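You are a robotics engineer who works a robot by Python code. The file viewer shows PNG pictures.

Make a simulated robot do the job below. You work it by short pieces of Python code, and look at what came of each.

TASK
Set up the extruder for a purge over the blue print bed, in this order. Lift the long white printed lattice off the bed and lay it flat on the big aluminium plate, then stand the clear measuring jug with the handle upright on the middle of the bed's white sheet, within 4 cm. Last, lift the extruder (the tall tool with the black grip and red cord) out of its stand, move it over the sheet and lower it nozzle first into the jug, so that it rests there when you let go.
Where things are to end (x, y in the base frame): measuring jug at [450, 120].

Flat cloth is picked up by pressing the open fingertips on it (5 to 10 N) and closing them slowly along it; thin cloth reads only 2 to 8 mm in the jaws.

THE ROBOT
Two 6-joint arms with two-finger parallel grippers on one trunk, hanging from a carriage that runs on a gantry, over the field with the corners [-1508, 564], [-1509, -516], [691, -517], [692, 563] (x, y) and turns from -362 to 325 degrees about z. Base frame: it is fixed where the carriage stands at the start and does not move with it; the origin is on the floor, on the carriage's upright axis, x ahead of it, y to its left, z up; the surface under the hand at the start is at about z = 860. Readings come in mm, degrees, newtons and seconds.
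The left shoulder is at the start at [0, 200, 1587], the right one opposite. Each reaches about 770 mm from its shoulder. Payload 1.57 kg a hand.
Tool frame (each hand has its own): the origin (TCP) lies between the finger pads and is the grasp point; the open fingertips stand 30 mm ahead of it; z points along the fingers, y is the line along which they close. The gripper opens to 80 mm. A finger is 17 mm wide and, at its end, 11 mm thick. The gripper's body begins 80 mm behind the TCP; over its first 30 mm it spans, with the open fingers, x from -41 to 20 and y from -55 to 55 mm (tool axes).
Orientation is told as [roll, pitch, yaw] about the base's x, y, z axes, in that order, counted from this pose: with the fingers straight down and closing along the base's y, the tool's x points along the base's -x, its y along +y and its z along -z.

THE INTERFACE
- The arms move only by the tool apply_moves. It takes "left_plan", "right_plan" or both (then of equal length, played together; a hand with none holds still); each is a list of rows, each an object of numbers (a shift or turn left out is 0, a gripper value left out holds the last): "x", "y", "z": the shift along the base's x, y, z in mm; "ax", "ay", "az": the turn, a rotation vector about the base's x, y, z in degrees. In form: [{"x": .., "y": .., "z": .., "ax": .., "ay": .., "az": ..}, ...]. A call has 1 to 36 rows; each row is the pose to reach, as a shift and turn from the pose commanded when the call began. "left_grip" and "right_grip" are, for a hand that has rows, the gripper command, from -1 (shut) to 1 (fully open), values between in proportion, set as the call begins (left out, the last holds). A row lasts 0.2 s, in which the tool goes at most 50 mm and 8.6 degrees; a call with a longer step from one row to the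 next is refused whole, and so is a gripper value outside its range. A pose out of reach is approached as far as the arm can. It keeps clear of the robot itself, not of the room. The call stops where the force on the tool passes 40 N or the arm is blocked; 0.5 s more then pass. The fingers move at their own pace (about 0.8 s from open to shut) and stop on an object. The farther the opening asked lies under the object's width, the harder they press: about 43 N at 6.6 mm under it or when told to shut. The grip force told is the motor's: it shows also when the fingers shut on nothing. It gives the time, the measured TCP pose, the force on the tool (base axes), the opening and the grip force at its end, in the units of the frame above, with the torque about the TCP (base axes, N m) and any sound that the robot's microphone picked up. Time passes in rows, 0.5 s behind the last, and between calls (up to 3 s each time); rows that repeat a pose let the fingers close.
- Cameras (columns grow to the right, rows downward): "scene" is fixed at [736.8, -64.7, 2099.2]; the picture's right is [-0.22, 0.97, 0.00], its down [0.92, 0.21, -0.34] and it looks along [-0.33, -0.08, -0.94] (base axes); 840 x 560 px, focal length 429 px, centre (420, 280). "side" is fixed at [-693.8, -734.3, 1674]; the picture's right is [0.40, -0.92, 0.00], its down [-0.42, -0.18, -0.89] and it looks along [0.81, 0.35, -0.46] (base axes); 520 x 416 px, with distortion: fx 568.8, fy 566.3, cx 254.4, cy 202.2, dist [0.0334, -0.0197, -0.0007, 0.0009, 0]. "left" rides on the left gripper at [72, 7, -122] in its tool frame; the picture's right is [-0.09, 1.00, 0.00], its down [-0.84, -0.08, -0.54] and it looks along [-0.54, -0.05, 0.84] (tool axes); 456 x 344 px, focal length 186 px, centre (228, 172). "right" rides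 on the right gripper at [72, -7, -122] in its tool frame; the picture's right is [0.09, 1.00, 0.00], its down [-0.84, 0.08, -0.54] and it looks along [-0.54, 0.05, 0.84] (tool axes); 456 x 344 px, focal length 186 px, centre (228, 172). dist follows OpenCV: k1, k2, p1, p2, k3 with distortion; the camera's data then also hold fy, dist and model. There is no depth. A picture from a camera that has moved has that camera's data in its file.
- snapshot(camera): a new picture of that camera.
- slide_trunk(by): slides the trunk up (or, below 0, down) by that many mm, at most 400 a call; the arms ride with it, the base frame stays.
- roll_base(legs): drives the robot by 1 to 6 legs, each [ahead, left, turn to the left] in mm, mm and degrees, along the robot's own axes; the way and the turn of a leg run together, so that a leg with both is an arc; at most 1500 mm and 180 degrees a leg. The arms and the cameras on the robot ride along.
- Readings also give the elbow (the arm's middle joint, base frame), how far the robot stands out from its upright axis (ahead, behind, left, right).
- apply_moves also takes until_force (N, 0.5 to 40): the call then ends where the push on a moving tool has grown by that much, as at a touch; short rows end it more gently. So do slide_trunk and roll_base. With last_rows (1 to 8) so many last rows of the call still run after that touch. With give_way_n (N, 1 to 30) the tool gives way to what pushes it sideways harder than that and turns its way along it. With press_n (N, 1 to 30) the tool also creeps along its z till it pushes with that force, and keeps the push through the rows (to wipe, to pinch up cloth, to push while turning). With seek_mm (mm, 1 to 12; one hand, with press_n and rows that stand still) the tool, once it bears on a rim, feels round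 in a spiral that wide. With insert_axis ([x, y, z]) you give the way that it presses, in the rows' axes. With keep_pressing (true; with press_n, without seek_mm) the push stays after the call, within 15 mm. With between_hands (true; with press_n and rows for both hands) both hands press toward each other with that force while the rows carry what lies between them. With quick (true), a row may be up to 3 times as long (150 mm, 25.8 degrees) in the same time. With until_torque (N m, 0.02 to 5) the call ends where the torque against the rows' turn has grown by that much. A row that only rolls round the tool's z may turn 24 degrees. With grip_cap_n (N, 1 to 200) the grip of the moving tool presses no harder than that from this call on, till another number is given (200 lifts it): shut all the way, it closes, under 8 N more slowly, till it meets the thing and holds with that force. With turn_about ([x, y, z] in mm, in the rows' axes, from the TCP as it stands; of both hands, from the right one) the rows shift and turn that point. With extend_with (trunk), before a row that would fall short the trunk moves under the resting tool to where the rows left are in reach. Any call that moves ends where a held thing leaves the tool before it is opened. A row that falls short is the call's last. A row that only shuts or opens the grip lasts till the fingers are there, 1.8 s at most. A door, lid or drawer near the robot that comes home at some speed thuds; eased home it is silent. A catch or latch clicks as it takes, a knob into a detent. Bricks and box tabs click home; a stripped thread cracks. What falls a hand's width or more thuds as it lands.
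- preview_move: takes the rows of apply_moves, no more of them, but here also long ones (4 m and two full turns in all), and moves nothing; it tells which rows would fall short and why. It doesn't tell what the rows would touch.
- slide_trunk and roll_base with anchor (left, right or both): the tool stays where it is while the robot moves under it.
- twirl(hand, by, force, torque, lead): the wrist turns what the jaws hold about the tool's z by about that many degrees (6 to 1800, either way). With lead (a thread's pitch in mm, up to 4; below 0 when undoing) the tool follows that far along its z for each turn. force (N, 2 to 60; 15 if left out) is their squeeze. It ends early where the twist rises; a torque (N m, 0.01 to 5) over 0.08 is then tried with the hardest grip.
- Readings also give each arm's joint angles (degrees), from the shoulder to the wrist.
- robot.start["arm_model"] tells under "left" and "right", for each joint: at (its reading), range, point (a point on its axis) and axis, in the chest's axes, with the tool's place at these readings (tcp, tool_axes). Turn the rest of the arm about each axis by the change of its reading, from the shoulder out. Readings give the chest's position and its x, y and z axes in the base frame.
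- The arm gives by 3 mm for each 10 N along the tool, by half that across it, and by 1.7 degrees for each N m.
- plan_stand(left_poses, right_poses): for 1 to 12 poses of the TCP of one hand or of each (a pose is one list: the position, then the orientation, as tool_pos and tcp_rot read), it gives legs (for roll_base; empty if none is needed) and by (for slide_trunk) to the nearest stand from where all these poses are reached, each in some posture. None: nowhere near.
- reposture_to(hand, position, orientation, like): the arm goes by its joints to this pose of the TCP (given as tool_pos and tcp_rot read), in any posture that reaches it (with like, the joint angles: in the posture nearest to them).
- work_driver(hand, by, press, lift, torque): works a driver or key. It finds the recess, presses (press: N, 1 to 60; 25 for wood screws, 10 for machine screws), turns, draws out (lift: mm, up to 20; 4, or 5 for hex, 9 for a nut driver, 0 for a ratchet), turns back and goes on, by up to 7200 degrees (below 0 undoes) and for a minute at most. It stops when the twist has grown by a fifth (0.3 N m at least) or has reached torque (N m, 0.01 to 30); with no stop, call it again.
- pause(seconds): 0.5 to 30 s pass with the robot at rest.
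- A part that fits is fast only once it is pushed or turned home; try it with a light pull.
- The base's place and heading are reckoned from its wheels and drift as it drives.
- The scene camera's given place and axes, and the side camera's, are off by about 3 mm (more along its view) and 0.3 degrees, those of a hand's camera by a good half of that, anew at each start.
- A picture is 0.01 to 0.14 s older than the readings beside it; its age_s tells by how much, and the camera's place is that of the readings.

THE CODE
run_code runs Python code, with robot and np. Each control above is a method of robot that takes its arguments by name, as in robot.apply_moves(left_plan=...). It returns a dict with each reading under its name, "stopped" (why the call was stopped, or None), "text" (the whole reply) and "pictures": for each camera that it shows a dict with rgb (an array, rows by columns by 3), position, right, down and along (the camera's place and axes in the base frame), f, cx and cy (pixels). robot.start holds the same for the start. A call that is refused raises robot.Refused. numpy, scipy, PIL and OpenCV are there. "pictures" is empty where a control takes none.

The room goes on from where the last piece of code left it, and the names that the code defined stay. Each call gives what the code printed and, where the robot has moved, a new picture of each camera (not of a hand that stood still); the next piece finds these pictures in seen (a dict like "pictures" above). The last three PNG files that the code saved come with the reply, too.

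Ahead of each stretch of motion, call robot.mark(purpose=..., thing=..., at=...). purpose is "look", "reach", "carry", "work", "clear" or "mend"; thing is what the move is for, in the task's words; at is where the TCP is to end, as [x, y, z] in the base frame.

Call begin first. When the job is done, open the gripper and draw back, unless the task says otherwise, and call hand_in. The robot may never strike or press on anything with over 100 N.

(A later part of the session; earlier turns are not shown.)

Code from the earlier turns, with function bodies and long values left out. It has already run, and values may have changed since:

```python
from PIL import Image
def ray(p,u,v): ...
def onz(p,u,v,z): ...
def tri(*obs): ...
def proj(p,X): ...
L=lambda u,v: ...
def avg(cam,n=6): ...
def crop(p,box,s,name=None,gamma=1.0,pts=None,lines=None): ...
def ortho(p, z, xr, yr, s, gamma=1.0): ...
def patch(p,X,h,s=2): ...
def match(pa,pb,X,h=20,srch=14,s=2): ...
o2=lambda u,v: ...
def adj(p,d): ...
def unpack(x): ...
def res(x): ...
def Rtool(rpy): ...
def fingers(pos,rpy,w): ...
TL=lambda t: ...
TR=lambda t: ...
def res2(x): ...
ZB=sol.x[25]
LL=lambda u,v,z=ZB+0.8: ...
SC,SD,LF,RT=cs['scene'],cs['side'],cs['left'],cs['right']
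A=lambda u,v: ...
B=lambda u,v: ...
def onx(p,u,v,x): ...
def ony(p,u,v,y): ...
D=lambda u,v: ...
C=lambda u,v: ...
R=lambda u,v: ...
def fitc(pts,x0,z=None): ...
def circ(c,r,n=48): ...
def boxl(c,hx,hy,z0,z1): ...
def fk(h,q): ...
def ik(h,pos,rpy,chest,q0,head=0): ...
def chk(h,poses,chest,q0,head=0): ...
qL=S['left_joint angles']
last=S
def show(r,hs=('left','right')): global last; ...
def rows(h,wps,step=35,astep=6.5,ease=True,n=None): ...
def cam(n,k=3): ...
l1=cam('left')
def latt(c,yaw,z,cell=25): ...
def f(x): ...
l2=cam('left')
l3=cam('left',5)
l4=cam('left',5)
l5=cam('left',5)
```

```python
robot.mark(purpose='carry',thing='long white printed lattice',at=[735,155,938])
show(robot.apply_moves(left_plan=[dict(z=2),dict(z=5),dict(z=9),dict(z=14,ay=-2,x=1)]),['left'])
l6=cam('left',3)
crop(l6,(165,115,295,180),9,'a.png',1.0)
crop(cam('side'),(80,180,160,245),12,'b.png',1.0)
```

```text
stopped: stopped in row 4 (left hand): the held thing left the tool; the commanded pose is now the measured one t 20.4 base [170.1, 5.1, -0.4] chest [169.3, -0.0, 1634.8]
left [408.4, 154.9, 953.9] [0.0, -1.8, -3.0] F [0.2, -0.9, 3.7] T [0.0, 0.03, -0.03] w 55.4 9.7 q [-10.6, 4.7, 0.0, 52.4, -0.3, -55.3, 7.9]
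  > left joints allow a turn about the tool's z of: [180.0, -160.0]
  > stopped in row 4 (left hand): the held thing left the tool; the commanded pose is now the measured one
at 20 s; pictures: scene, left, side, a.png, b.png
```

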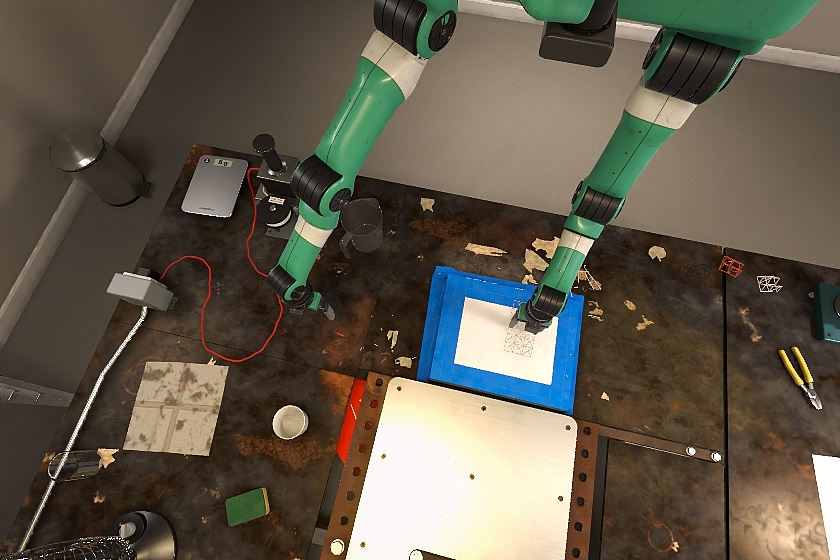

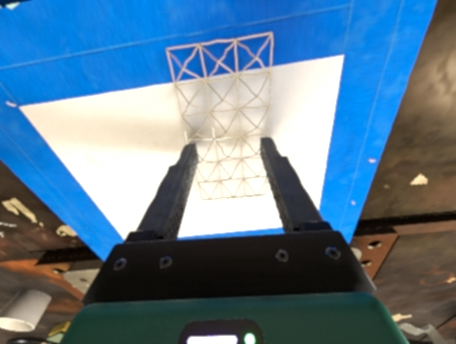

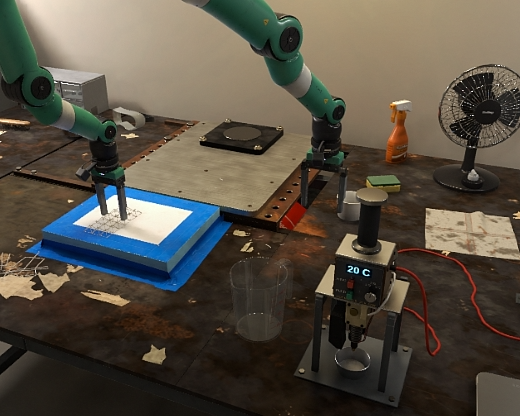

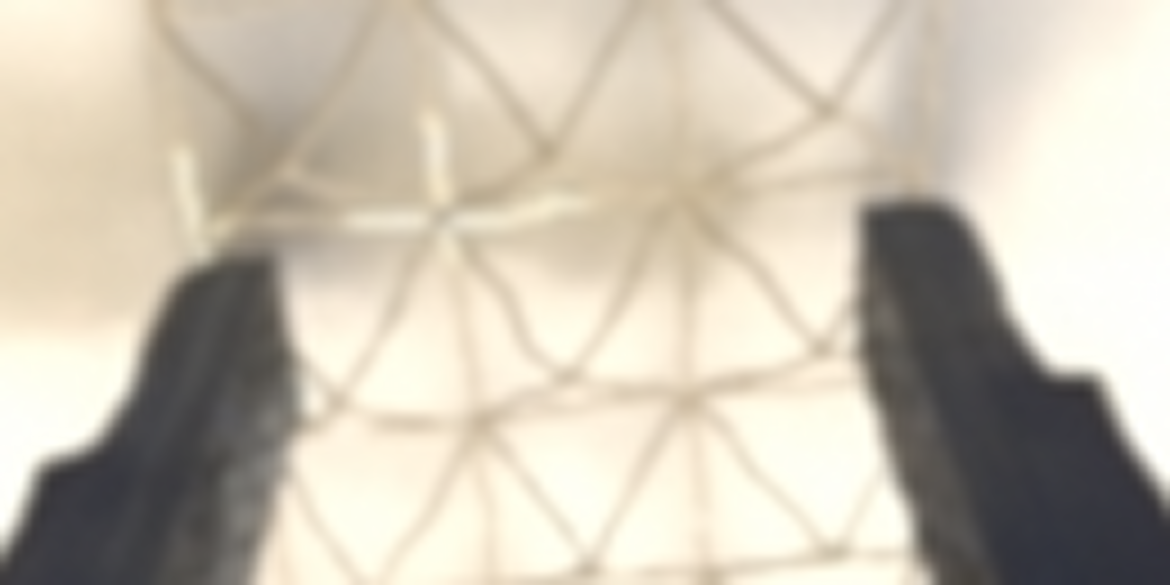

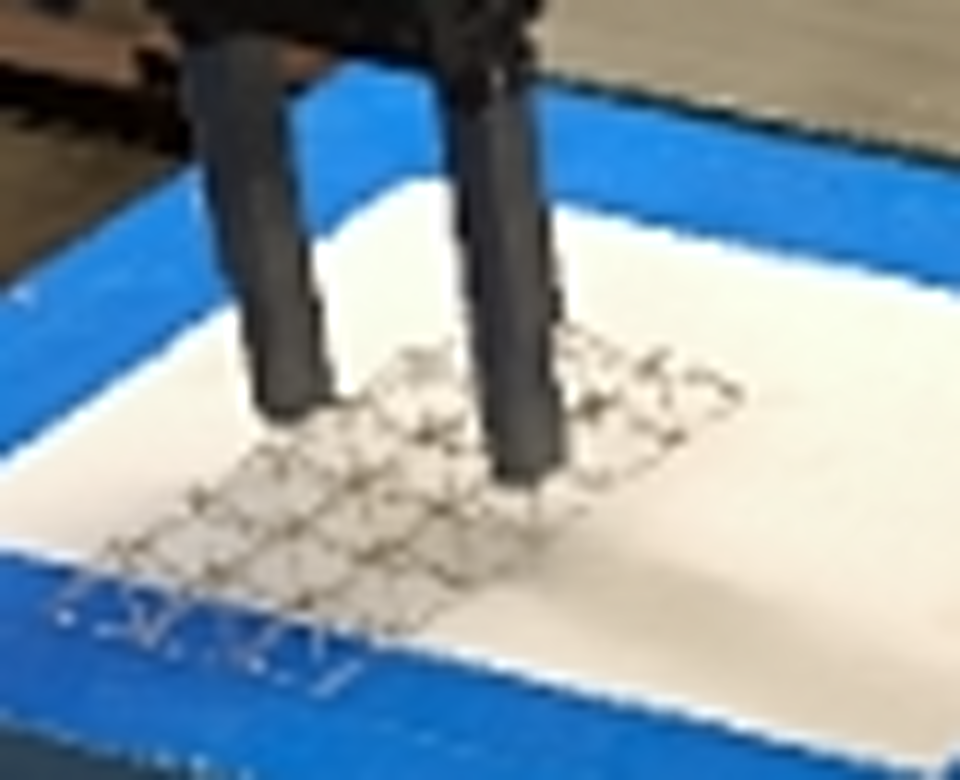

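```python
o=[ortho(c,ZB,(260,380),(80,240),4,1.0) for c in(SC,LF)]
Image.fromarray(np.hstack(o)).save('a.png')
o=[ortho(c,ZB,(560,660),(80,240),4,1.0) for c in(SC,SD)]
Image.fromarray(np.hstack(o)).save('b.png')
Image.fromarray(ortho(l6,ZB+.8,(310,510),(100,280),4,1.5)).save('c.png')
for q in ([-9.8, 8.8, 0.0, 42.4, 0.2, -51.2, 6.7],[-10.1, 8.5, 0.0, 43.3, 0.2, -51.8, 7.0],[-10.3, 9.2, 0.0, 41.8, 0.1, -51.0, 7.2],[-10.4, 9.4, 0.0, 41.4, 0.0, -50.8, 7.5],[-10.6, 4.7, 0.0, 52.4, -0.3, -55.3, 7.9]): print(fk('left',q)[0]+[169.3,0,1634.8])
chk('left',[([330,159,952],[0,-2,-3]),([300,160,948],[0,0,-3]),([268,162,945],[0,0,-3]),([268,162,934],[0,0,-3]),([275,162,955],[0,-3,-3]),([400,158,990],[0,-17,-3])],[169.3,0,1634.8],qL)
```

```text
[407.32587174 157.79559883 942.25629196]
[407.36383886 156.49806639 943.55349305]
[408.42938145 155.76335223 942.25147643]
[408.81723004 155.57093661 941.97394874]
[409.75156776 155.51541416 955.04587827]
left chest [169.3, 0, 1634.8] 0
   [330, 159, 952] [0, -2, -3] [-15. -10.  68.  -0. -55.  12.] 1.8
   [300, 160, 948] [0, 0, -3] [-17. -14.  69.  -0. -55.  14.] 2.3
   [268, 162, 945] [0, 0, -3] [-21. -18.  72.  -0. -53.  18.] 0.0
   [268, 162, 934] [0, 0, -3] [-21. -16.  67.  -0. -50.  18.] 0.0
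   [275, 162, 955] [0, -3, -3] [-21. -21.  76.  -1. -53.  19.] 0.0
   [400, 158, 990] [0, -17, -3] [-13. -12.  78.  -4. -49.  12.] 0.0
at 20 s; pictures: a.png, b.png, c.png
```

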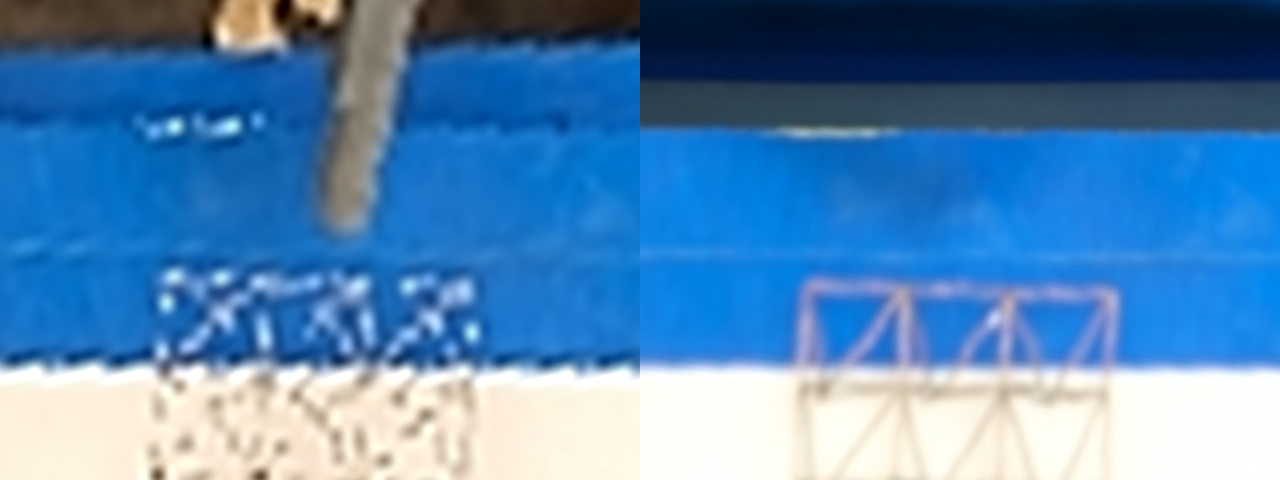

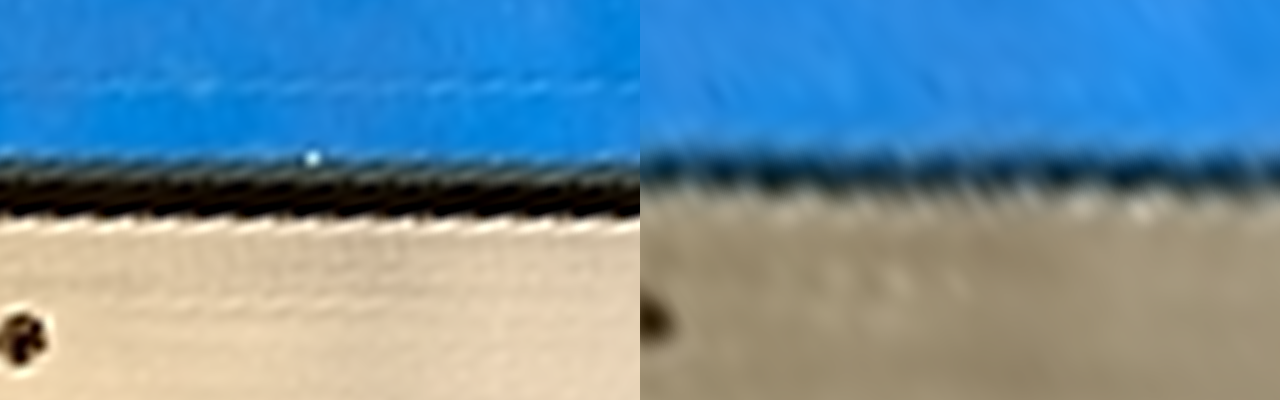

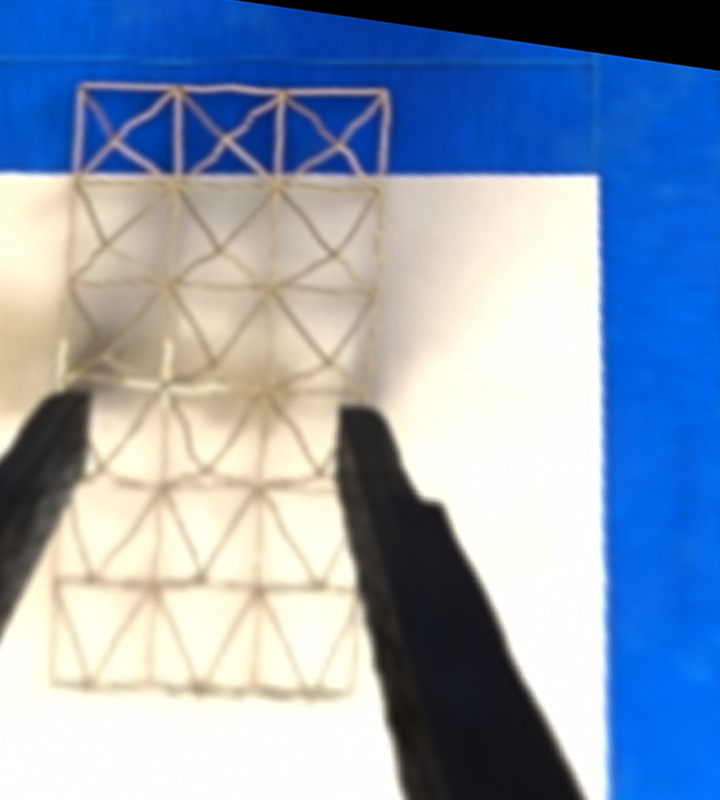

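```python
robot.mark(purpose='mend',thing='long white printed lattice',at=[330,159,953])
u=np.arange(1,11)/10;u=.4*u+.6*(3*u*u-2*u**3)
pl=[dict(x=-79*t,y=4*t,z=-1.2,ay=-1.8*t) for t in u]
print(robot.preview_move(left_plan=pl)['text'])
show(robot.apply_moves(left_plan=pl,left_grip=-1,grip_cap_n=7),['left'])
l7=cam('left',3)
crop(l7,(150,30,310,210),6,'a.png',1.2)
```

```text
every row is in reach
stopped: None t 22.8 base [170.1, 5.1, -0.4] chest [169.4, -0.1, 1634.8]
left [331.3, 159.3, 952.8] [0.1, -3.7, -3.2] F [0.3, -0.9, 8.3] T [-0.07, -0.07, -0.03] w 54.1 5.9 q [-14.9, -11.9, 0.0, 70.2, -1.0, -54.7, 12.4]
  > left joints allow a turn about the tool's z of: [180.0, -160.0]
at 23 s; pictures: scene, left, side, a.png
```

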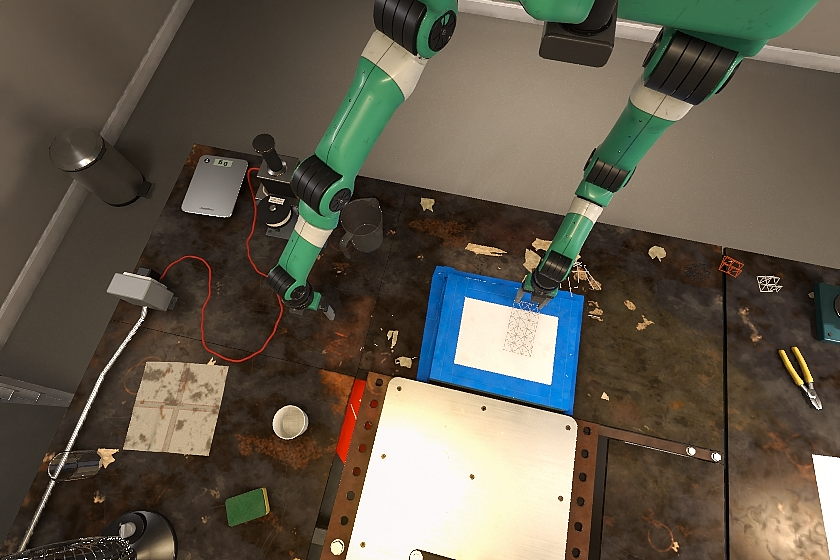

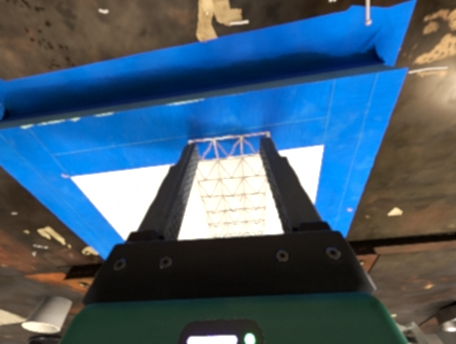

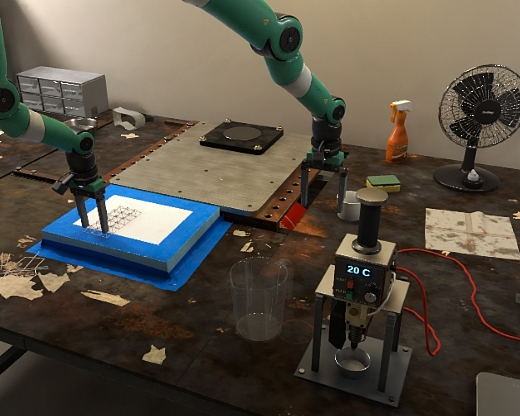

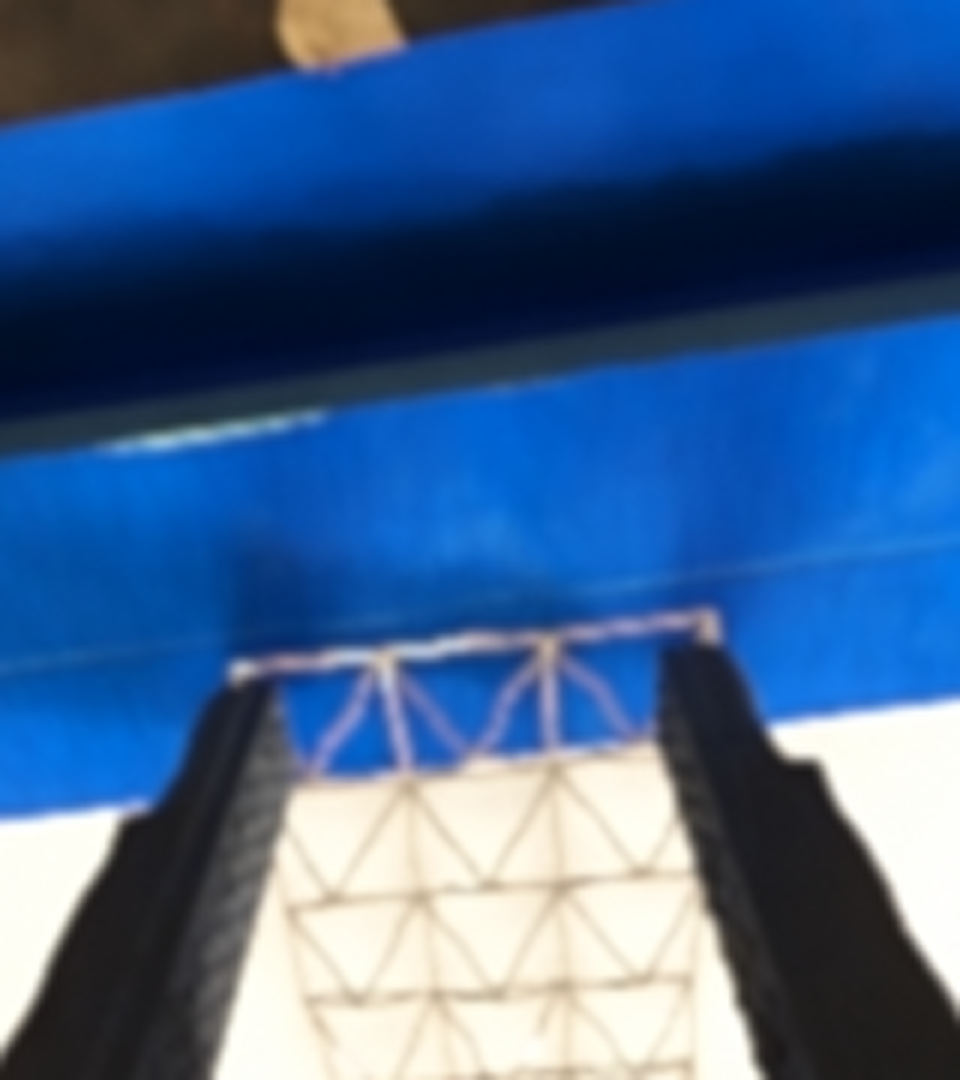

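```python
o=[ortho(c,ZB+.8,(310,510),(100,270),3,1.5) for c in(l1,l6,l7)]
Image.fromarray(np.hstack(o)).save('a.png')
sc2=cam('scene',4)
o=[ortho(c,ZB+.8,(310,510),(100,270),3,1.5) for c in(SC,sc2)]
Image.fromarray(np.hstack(o)).save('b.png')
r1=cam('right',6)
Image.fromarray(np.hstack([crop(r1,(140,125,195,200),11,None,.6),crop(r1,(262,135,317,210),11,None,.6)])).save('c.png')
```

```text
at 23 s; pictures: a.png, b.png, c.png
```

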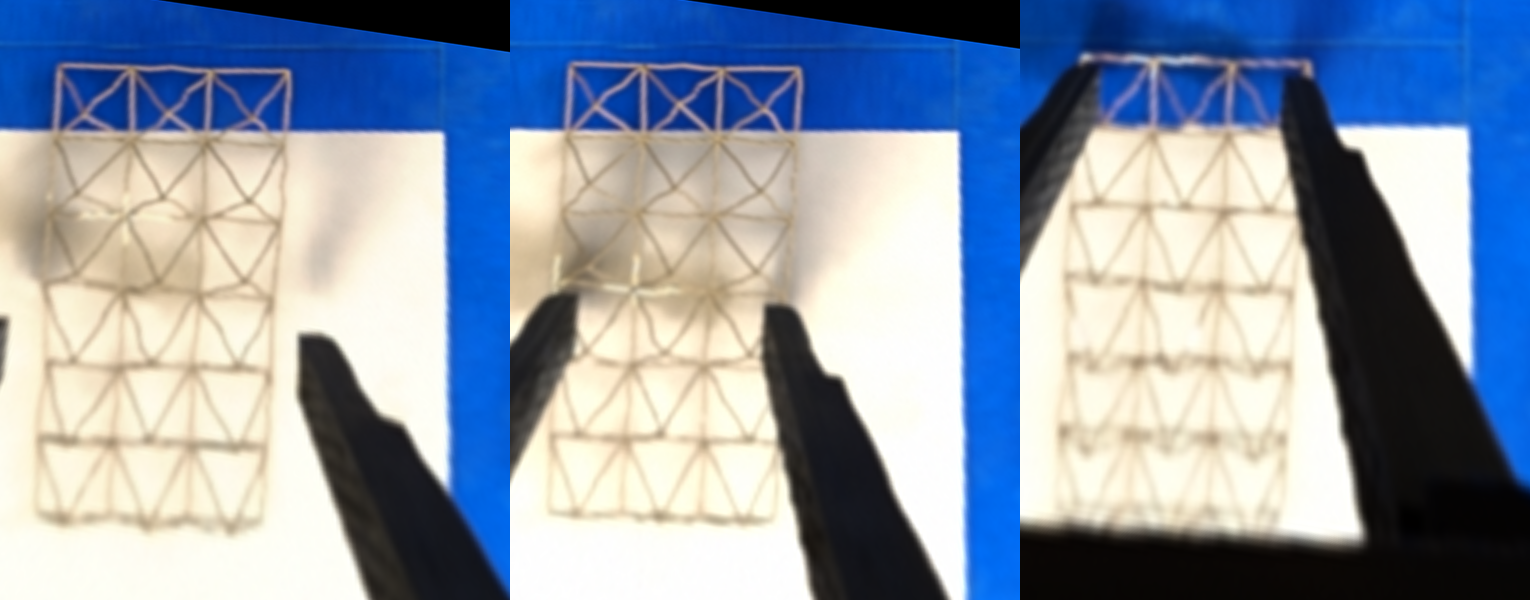

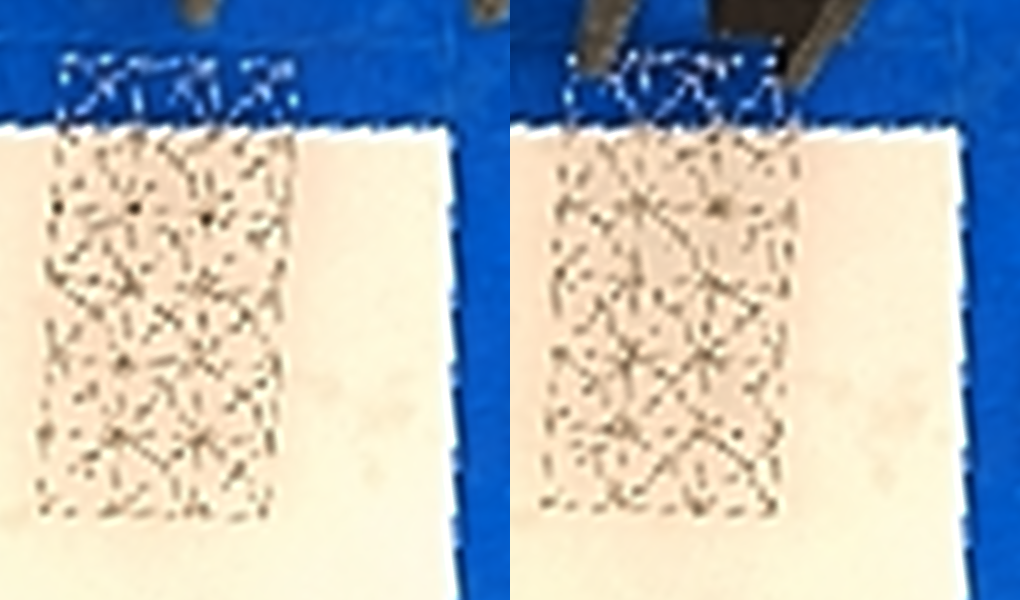

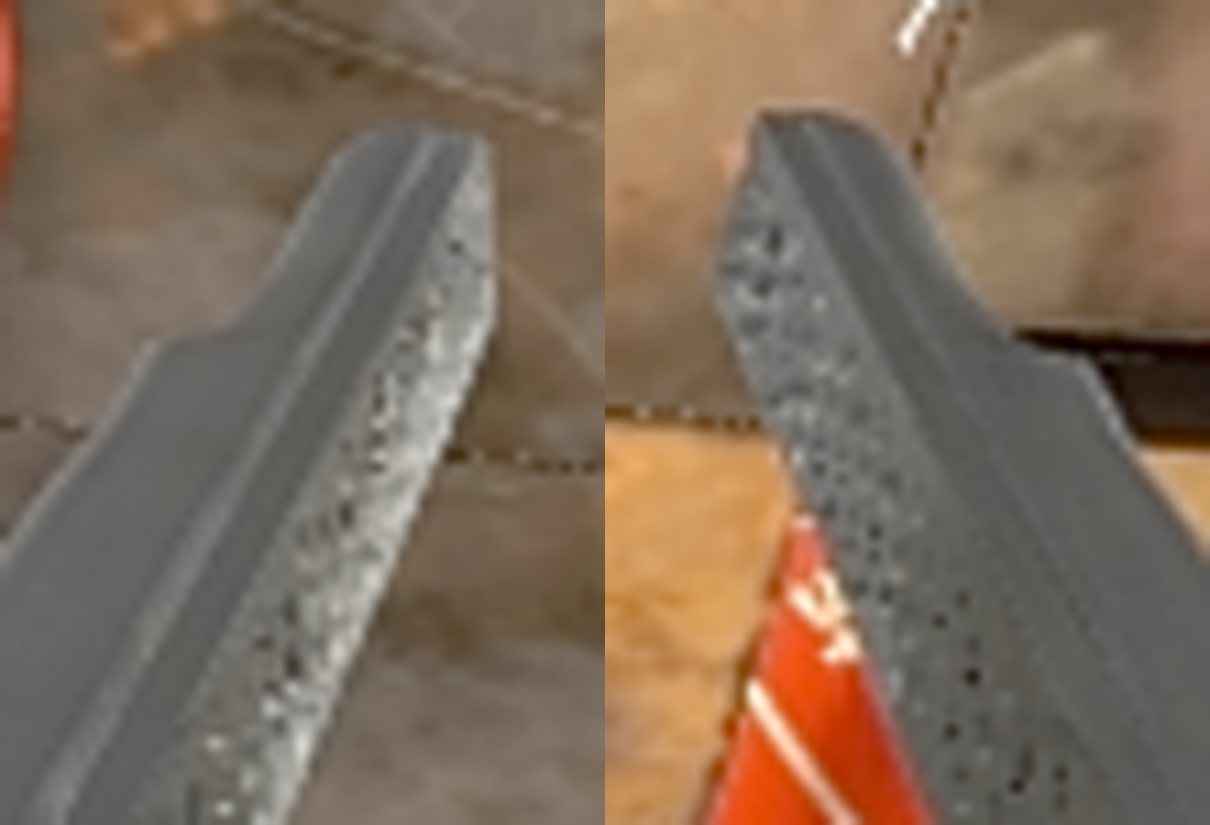

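```python
robot.mark(purpose='mend',thing='long white printed lattice',at=[398,155,944])
pl=rows('left',[([333,159,968],[0,-10,-3]),([400,156,974],[0,-17,-3]),([468,152.5,970],[0,-24,-3]),([483,151.5,957],[0,-25,-3]),([483,151.5,944.5],[0,-25,-3])],step=25)
t=robot.preview_move(left_plan=pl)['text'];print(t)
if 'every row' in t:
    show(robot.apply_moves(left_plan=pl,left_grip=0.4),['left'])
```

```text
every row is in reach
stopped: None t 25.3 base [170.1, 5.1, -0.4] chest [169.3, -0.1, 1634.8]
left [484.1, 150.1, 945.0] [0.3, -24.9, -3.0] F [-0.4, -0.3, -0.2] T [0.0, 0.03, 0.0] w 56.2 0.1 q [-11.5, 9.9, 0.0, 34.1, -11.6, -19.8, 18.9]
  > left joints allow a turn about the tool's z of: [190.0, -150.0]
at 25 s; pictures: scene, left, side
```

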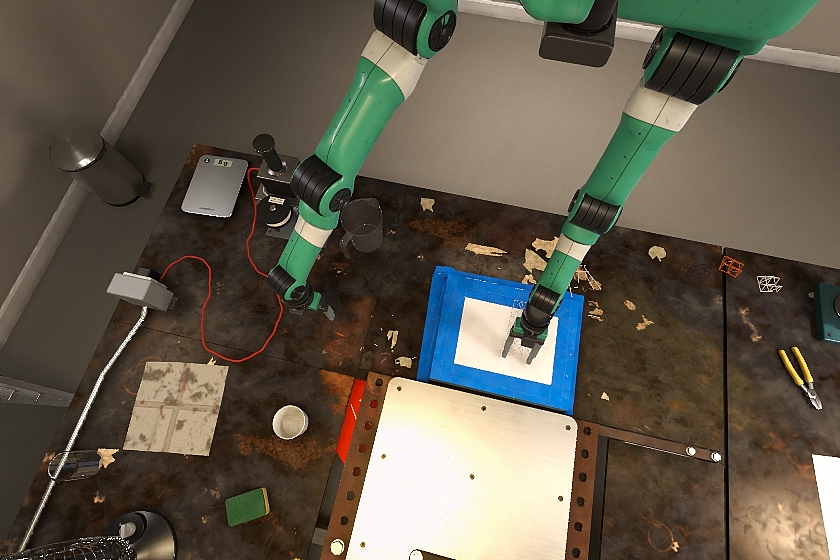

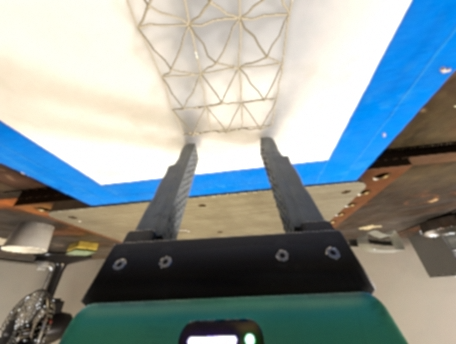

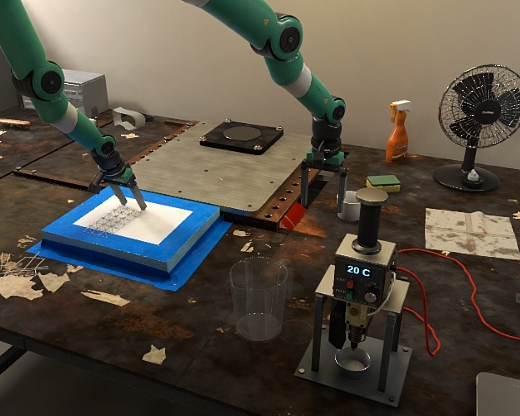

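```python
show(robot.apply_moves(left_plan=rows('left',[([398,155,944.5],[0,-25,-3])],step=20,ease=False),left_grip=0.15,until_force=6),['left'])
l8=cam('left',3);sd2=cam('side',3)
o=[ortho(c,ZB+.8,(230,430),(90,230),4,1.2) for c in(l8,sd2)]
Image.fromarray(np.hstack(o)).save('a.png')
```

```text
stopped: None t 29.2 base [170.1, 5.1, -0.4] chest [169.3, -0.1, 1634.7]
left [394.8, 154.6, 945.1] [-0.2, -25.0, -2.8] F [0.2, 0.8, 0.2] T [0.02, 0.01, -0.04] w 46.1 0.1 q [-16.1, -9.3, 0.0, 57.6, -13.3, -24.4, 24.4]
  > left joints allow a turn about the tool's z of: [190.0, -150.0]
at 29 s; pictures: scene, left, side, a.png
```

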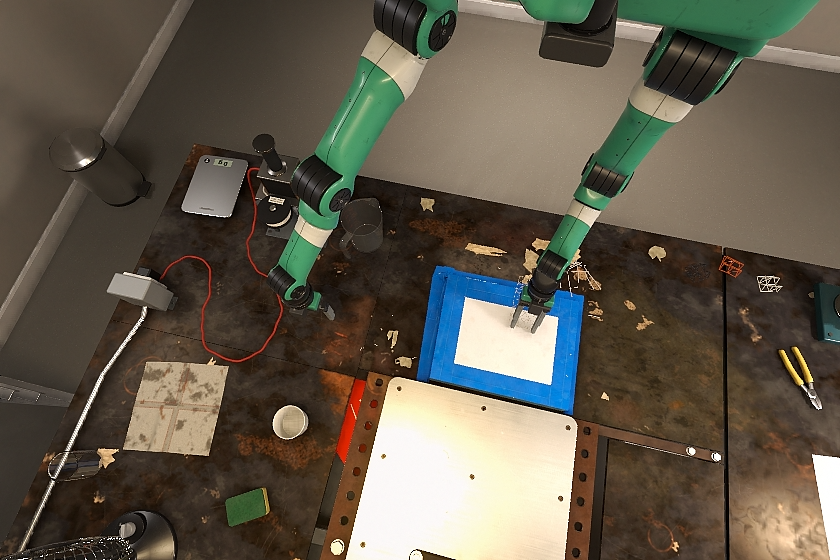

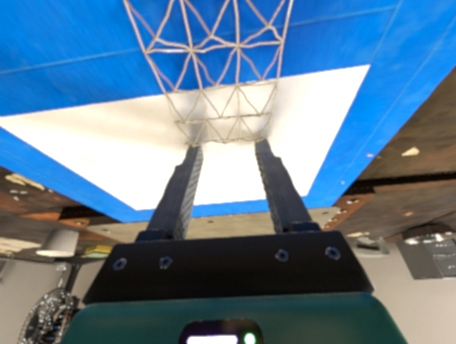

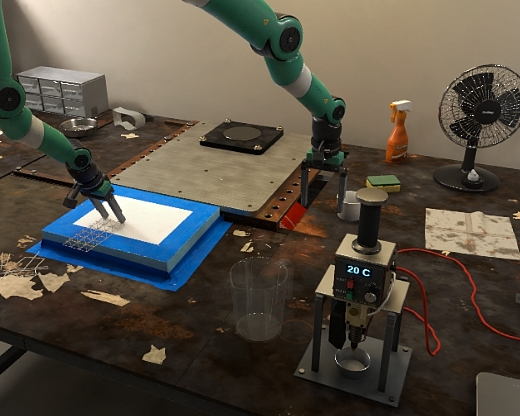

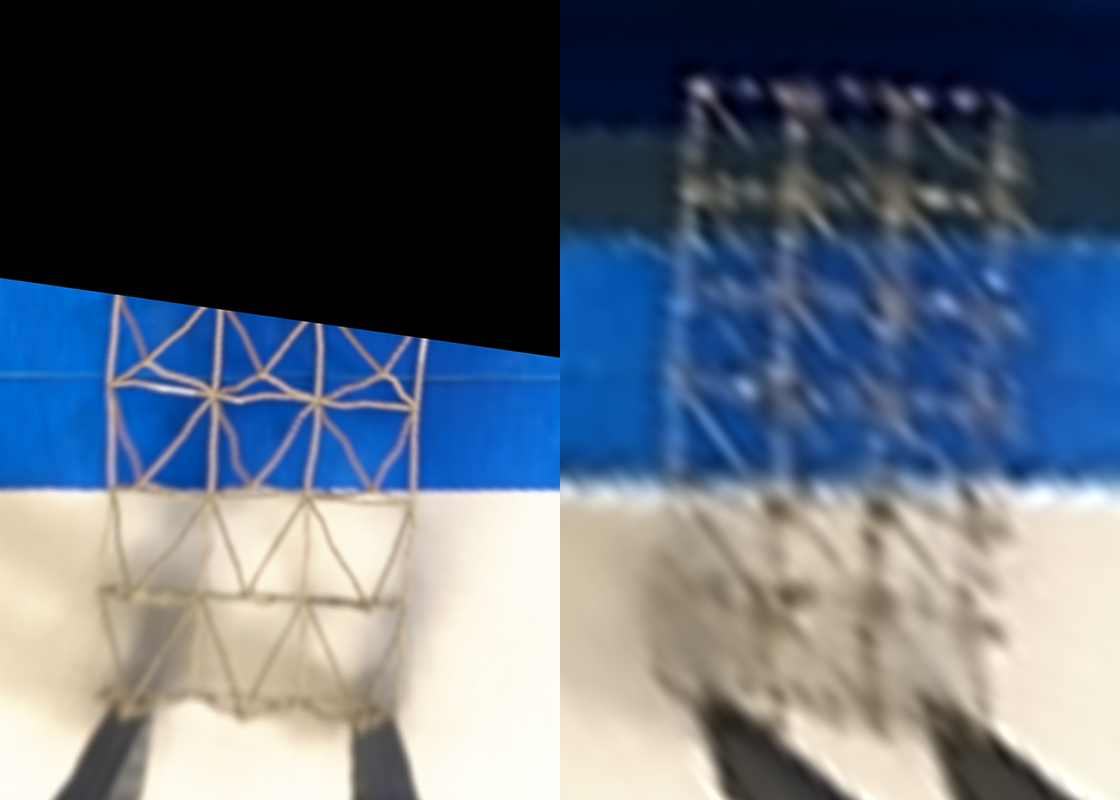

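```python
robot.mark(purpose='reach',thing='long white printed lattice',at=[275,160,933])
pl=rows('left',[([398,155,960],[0,-22,-3]),([385,155.5,972],[0,-17,-3]),([325,157.5,970],[0,-10,-3]),([285,159.3,959],[0,-4.5,-3]),([276,159.7,946],[0,0,-3])],step=25)
t=robot.preview_move(left_plan=pl)['text'];print(t)
if 'every row' in t:
    show(robot.apply_moves(left_plan=pl,left_grip=1),['left'])
    l9=cam('left',4)
    crop(l9,(165,100,295,180),9,'a.png',1.0)
```

```text
every row is in reach
stopped: None t 31.3 base [170.1, 5.1, -0.4] chest [169.3, -0.0, 1634.8]
left [278.0, 161.8, 947.0] [0.0, 0.2, -3.0] F [0.1, 0.1, 0.1] T [-0.02, -0.04, -0.01] w 80.0 0.1 q [-18.7, -17.0, 0.0, 71.6, 0.0, -54.7, 15.9]
  > left joints allow a turn about the tool's z of: [180.0, -150.0]
at 31 s; pictures: scene, left, side, a.png
```

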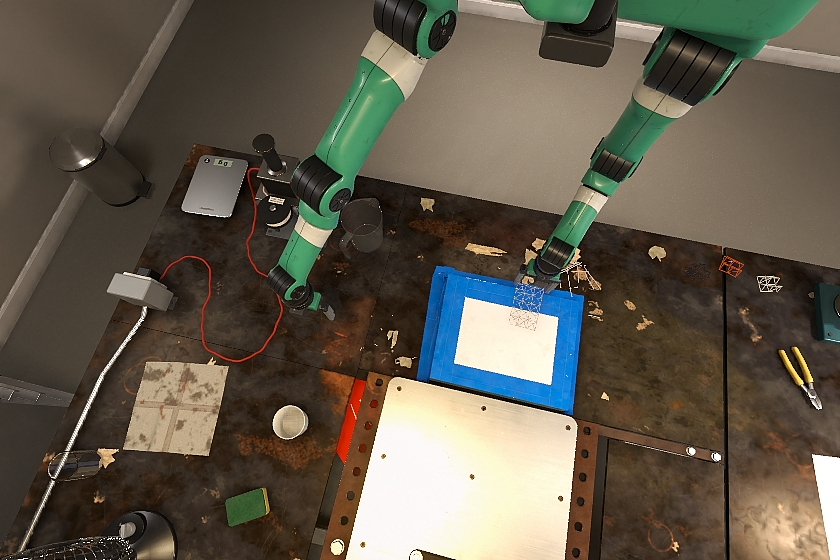

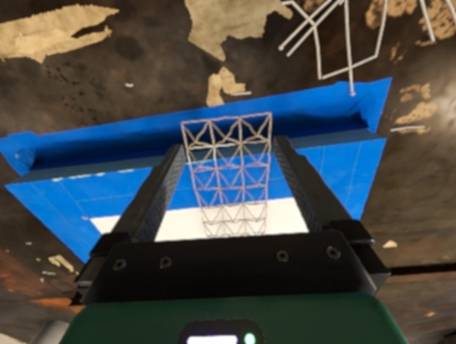

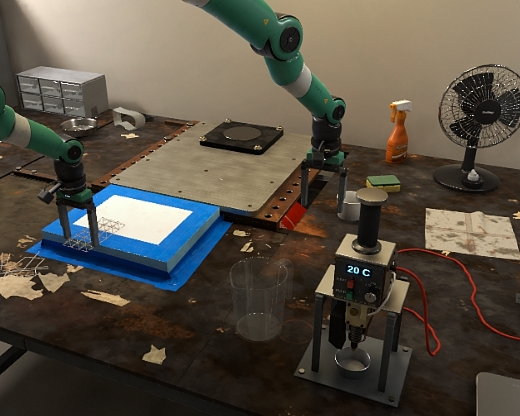

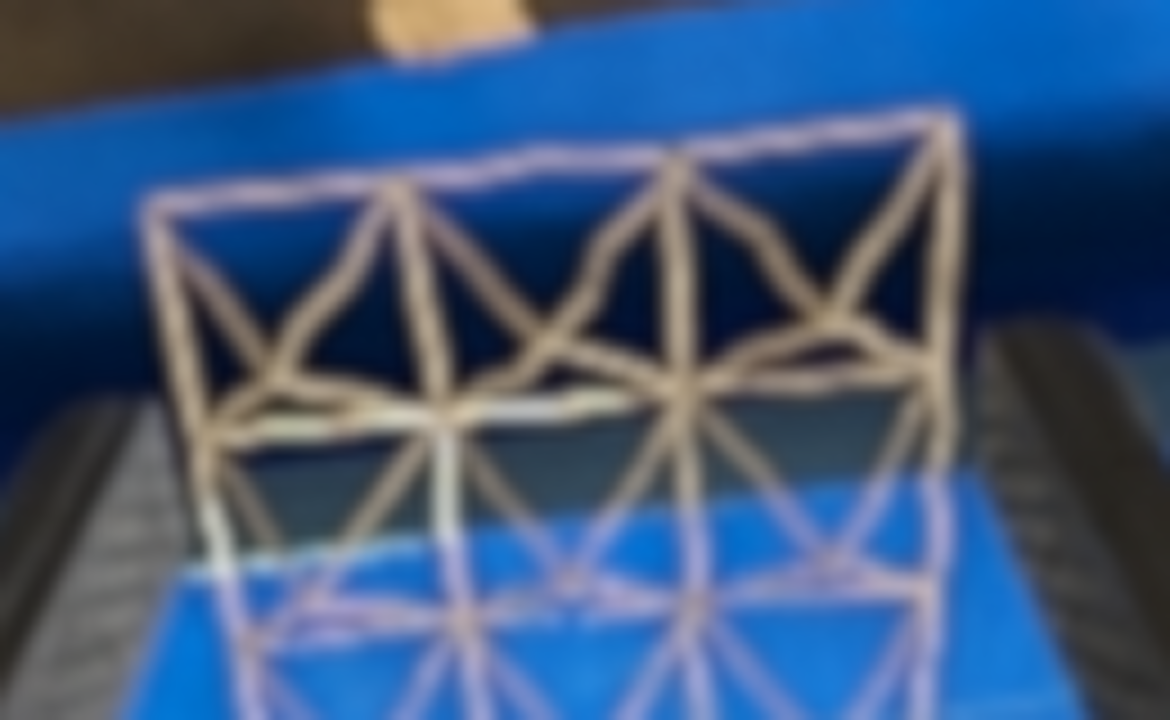

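```python
show(robot.apply_moves(left_plan=[dict(x=-1.5,y=-1.1,z=-z) for z in (2,5,8,11,13.5)],until_force=4),['left'])
l10=cam('left',3)
crop(l10,(165,100,295,200),9,'a.png',1.0)
```

```text
stopped: None t 32.7 base [170.1, 5.1, -0.4] chest [169.3, -0.1, 1634.8]
left [275.9, 160.2, 931.1] [0.0, 0.3, -2.9] F [-0.3, 0.2, 0.3] T [-0.01, 0.01, -0.03] w 80.0 0.0 q [-20.3, -14.8, 0.0, 65.0, 0.1, -50.3, 17.5]
  > left joints allow a turn about the tool's z of: [190.0, -150.0]
at 33 s; pictures: scene, left, side, a.png
```

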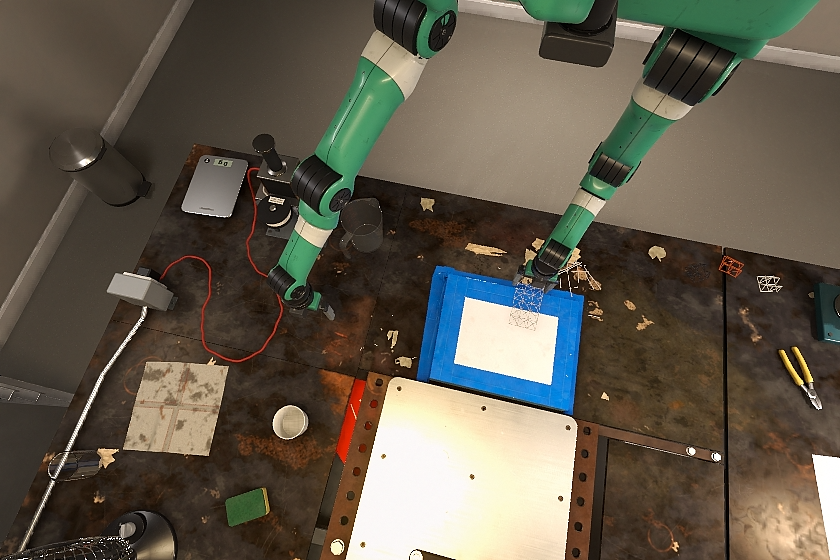

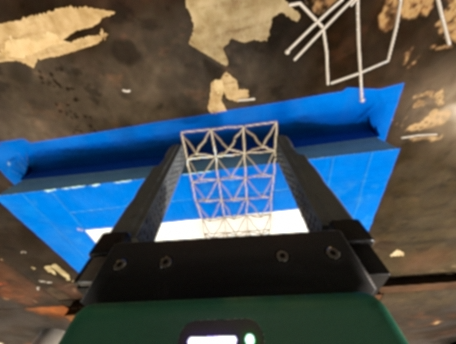

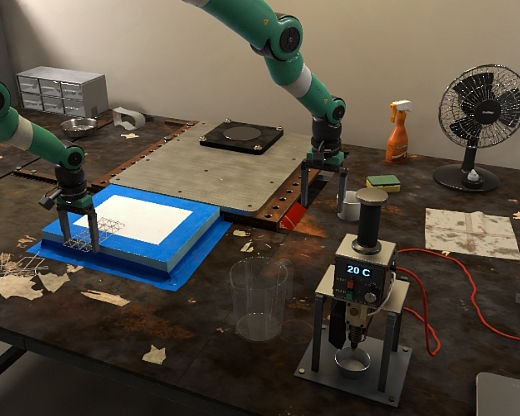

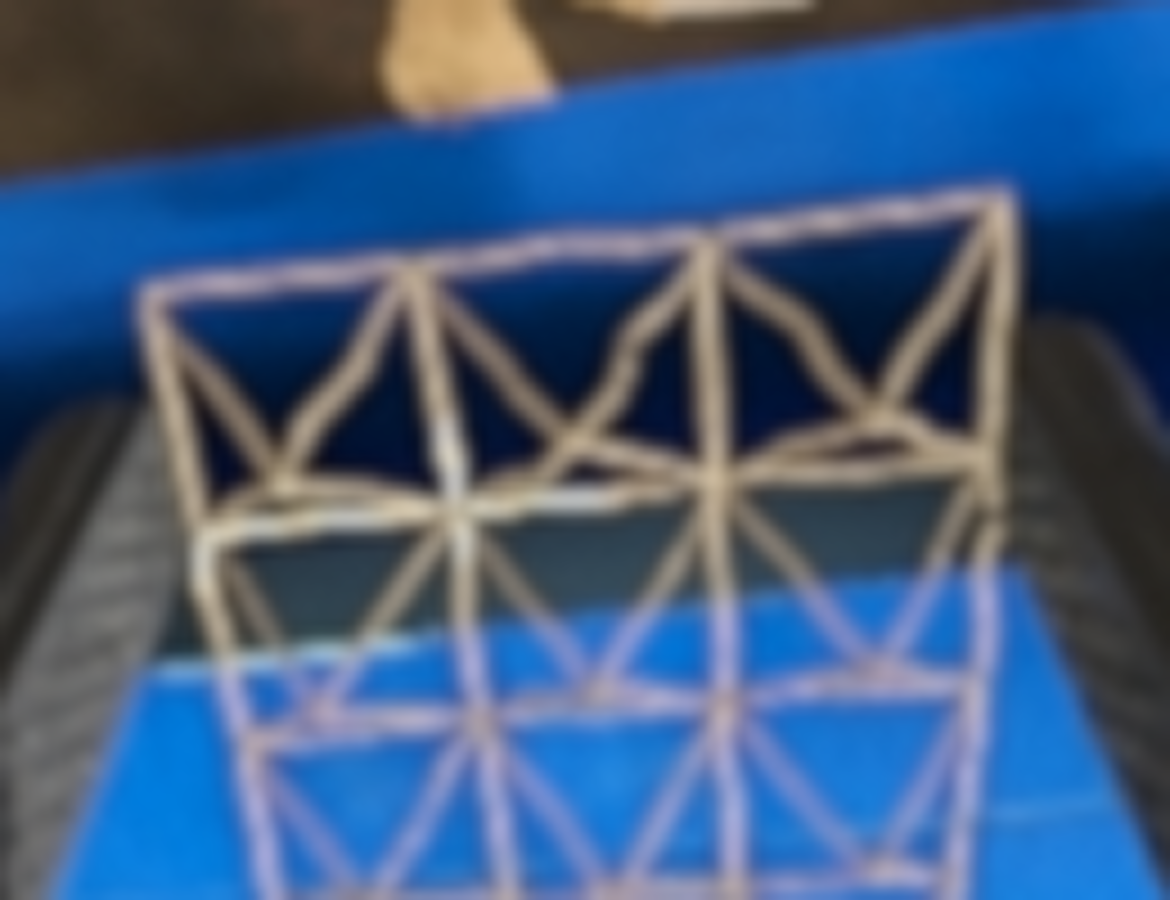

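```python
show(robot.apply_moves(left_plan=[dict(z=1.5)]*3,left_grip=-1,grip_cap_n=7.5),['left'])
zg=last['left_tool_pos'][2]
if last['left_gripper_width']>72:
    robot.mark(purpose='carry',thing='long white printed lattice',at=[680,160,938])
    show(robot.apply_moves(left_plan=rows('left',[([275,160,950],[0,-2,-3]),([274,160,975],[0,-12,-3])],step=10,astep=3)),['left'])
crop(cam('side'),(40,170,160,265),9,'b.png',1.0)
```

```text
stopped: None t 33.5 base [170.1, 5.1, -0.4] chest [169.3, -0.1, 1634.8]
left [274.4, 159.6, 933.0] [0.0, 0.3, -2.9] F [0.5, -0.4, 0.3] T [-0.01, 0.03, 0.01] w 75.0 10.6 q [-20.5, -15.1, 0.0, 65.6, 0.0, -50.7, 17.7]
  > left_mean force: [0.21, 0.15, 0.29]
  > right_mean force: [-0.12, 0.0, 0.14]
  > left joints allow a turn about the tool's z of: [190.0, -150.0]
stopped: stopped in row 7 (left hand): the held thing left the tool; the commanded pose is now the measured one t 36.3 base [170.1, 5.1, -0.4] chest [169.3, -0.1, 1634.8]
left [273.9, 160.0, 975.7] [-0.3, -12.3, -3.0] F [-0.5, 0.5, 0.7] T [0.01, 0.0, 0.01] w 55.7 0.1 q [-32.0, -28.0, 0.0, 85.1, -7.8, -46.4, 34.1]
  > left joints allow a turn about the tool's z of: [200.0, -140.0]
  > stopped in row 7 (left hand): the held thing left the tool; the commanded pose is now the measured one
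at 37 s; pictures: scene, left, side, b.png
```

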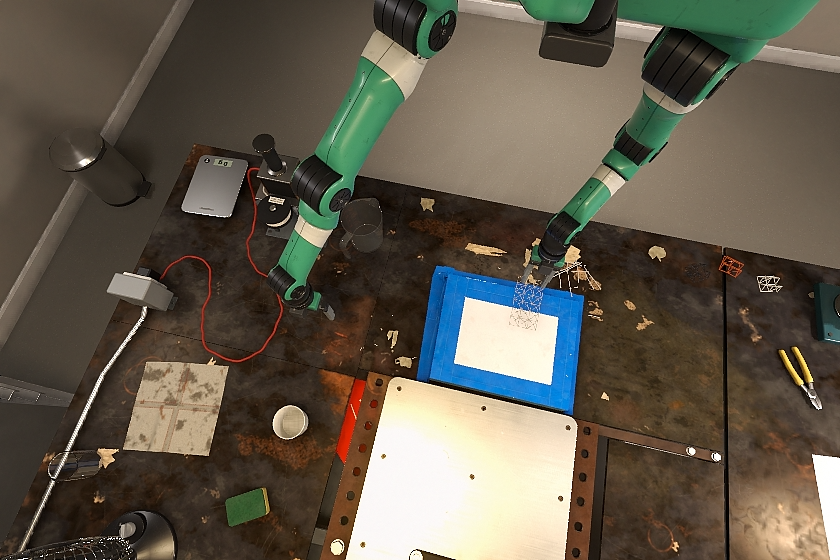

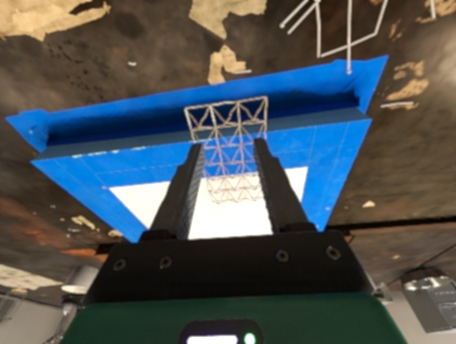

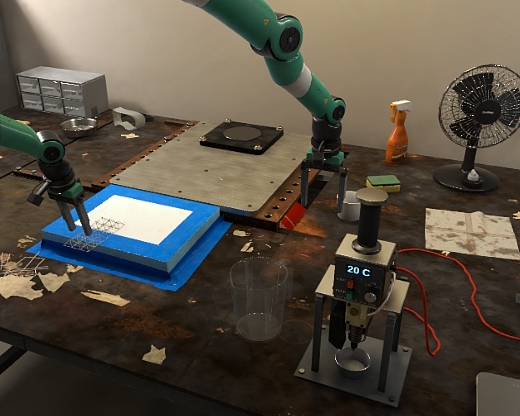

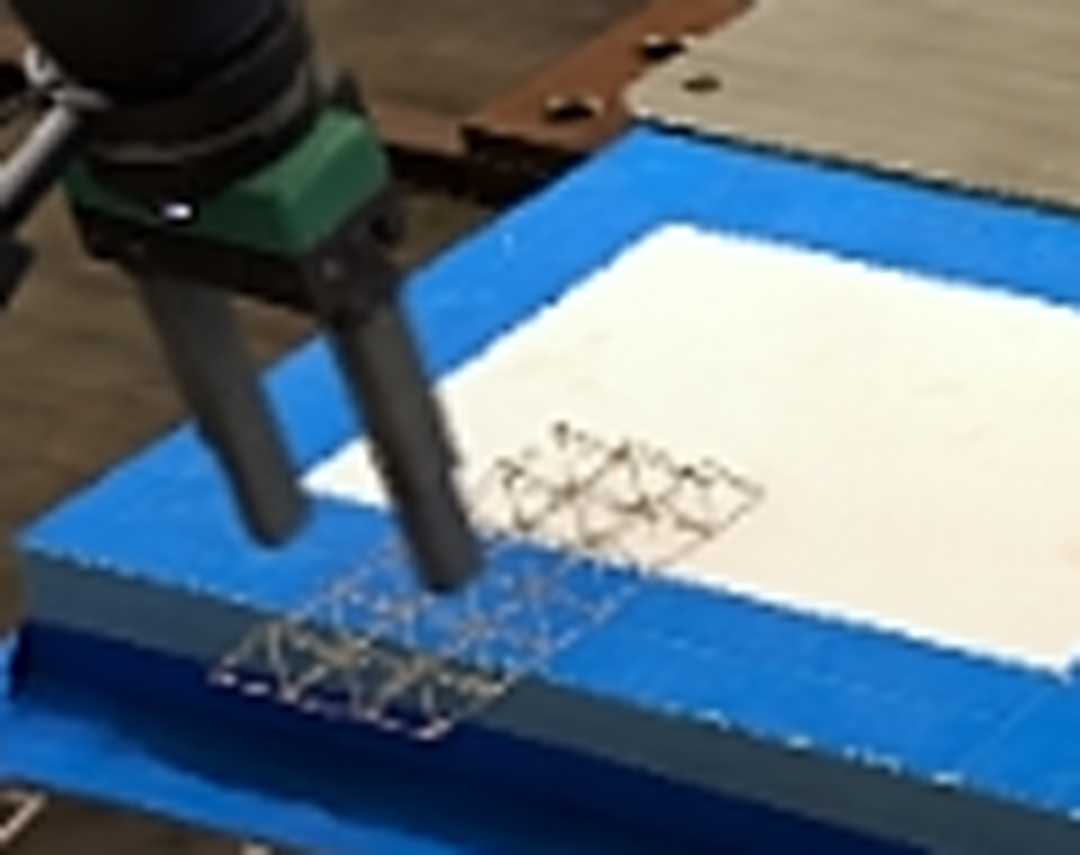

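```python
l11=cam('left',4);sd3=cam('side',3)
o=[ortho(c,ZB+.8,(230,430),(100,220),3,1.0) for c in(l10,l11,sd2,sd3)]
Image.fromarray(np.hstack(o)).save('a.png')
print(last['text'])
```

```text
t: 36.3
left_tool_pos: [273.9, 160.0, 975.7]
left_tcp_rot: [-0.3, -12.3, -3.0]
left_wrist_force: [-0.5, 0.5, 0.7]
left_ft_torque: [0.01, 0.0, 0.01]
left_gripper_width: 55.7
left_finger_force: 0.1
left_joint angles: [-32.0, -28.0, 0.0, 85.1, -7.8, -46.4, 34.1]
left_elbow: [71.3, 260.3, 1350.5]
right_tool_pos: [514.0, -397.7, 1046.5]
right_tcp_rot: [0.1, 0.1, -0.1]
right_wrist_force: [0.3, 0.1, 0.2]
right_ft_torque: [0.01, -0.02, 0.02]
right_gripper_width: 80.1
right_finger_force: 0.0
right_joint angles: [29.5, 46.6, 0.0, 2.5, 0.0, -49.2, -29.5]
right_elbow: [380.3, -319.5, 1449.3]
left joints allow a turn about the tool's z of: [200.0, -140.0]
trunk travel left (down, up): [-633.0, 3.0]
robot x, y, heading: [170.1, 5.1, -0.4]
stands out: [398.0, 170.0, 327.0, 451.0]
chest position: [169.3, -0.1, 1634.8]
chest axes: [[1.0, -0.003, 0.0], [0.003, 1.0, 0.0], [0.0, 0.0, 1.0]]
stopped in row 7 (left hand): the held thing left the tool; the commanded pose is now the measured one
at 40 s; pictures: a.png
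```

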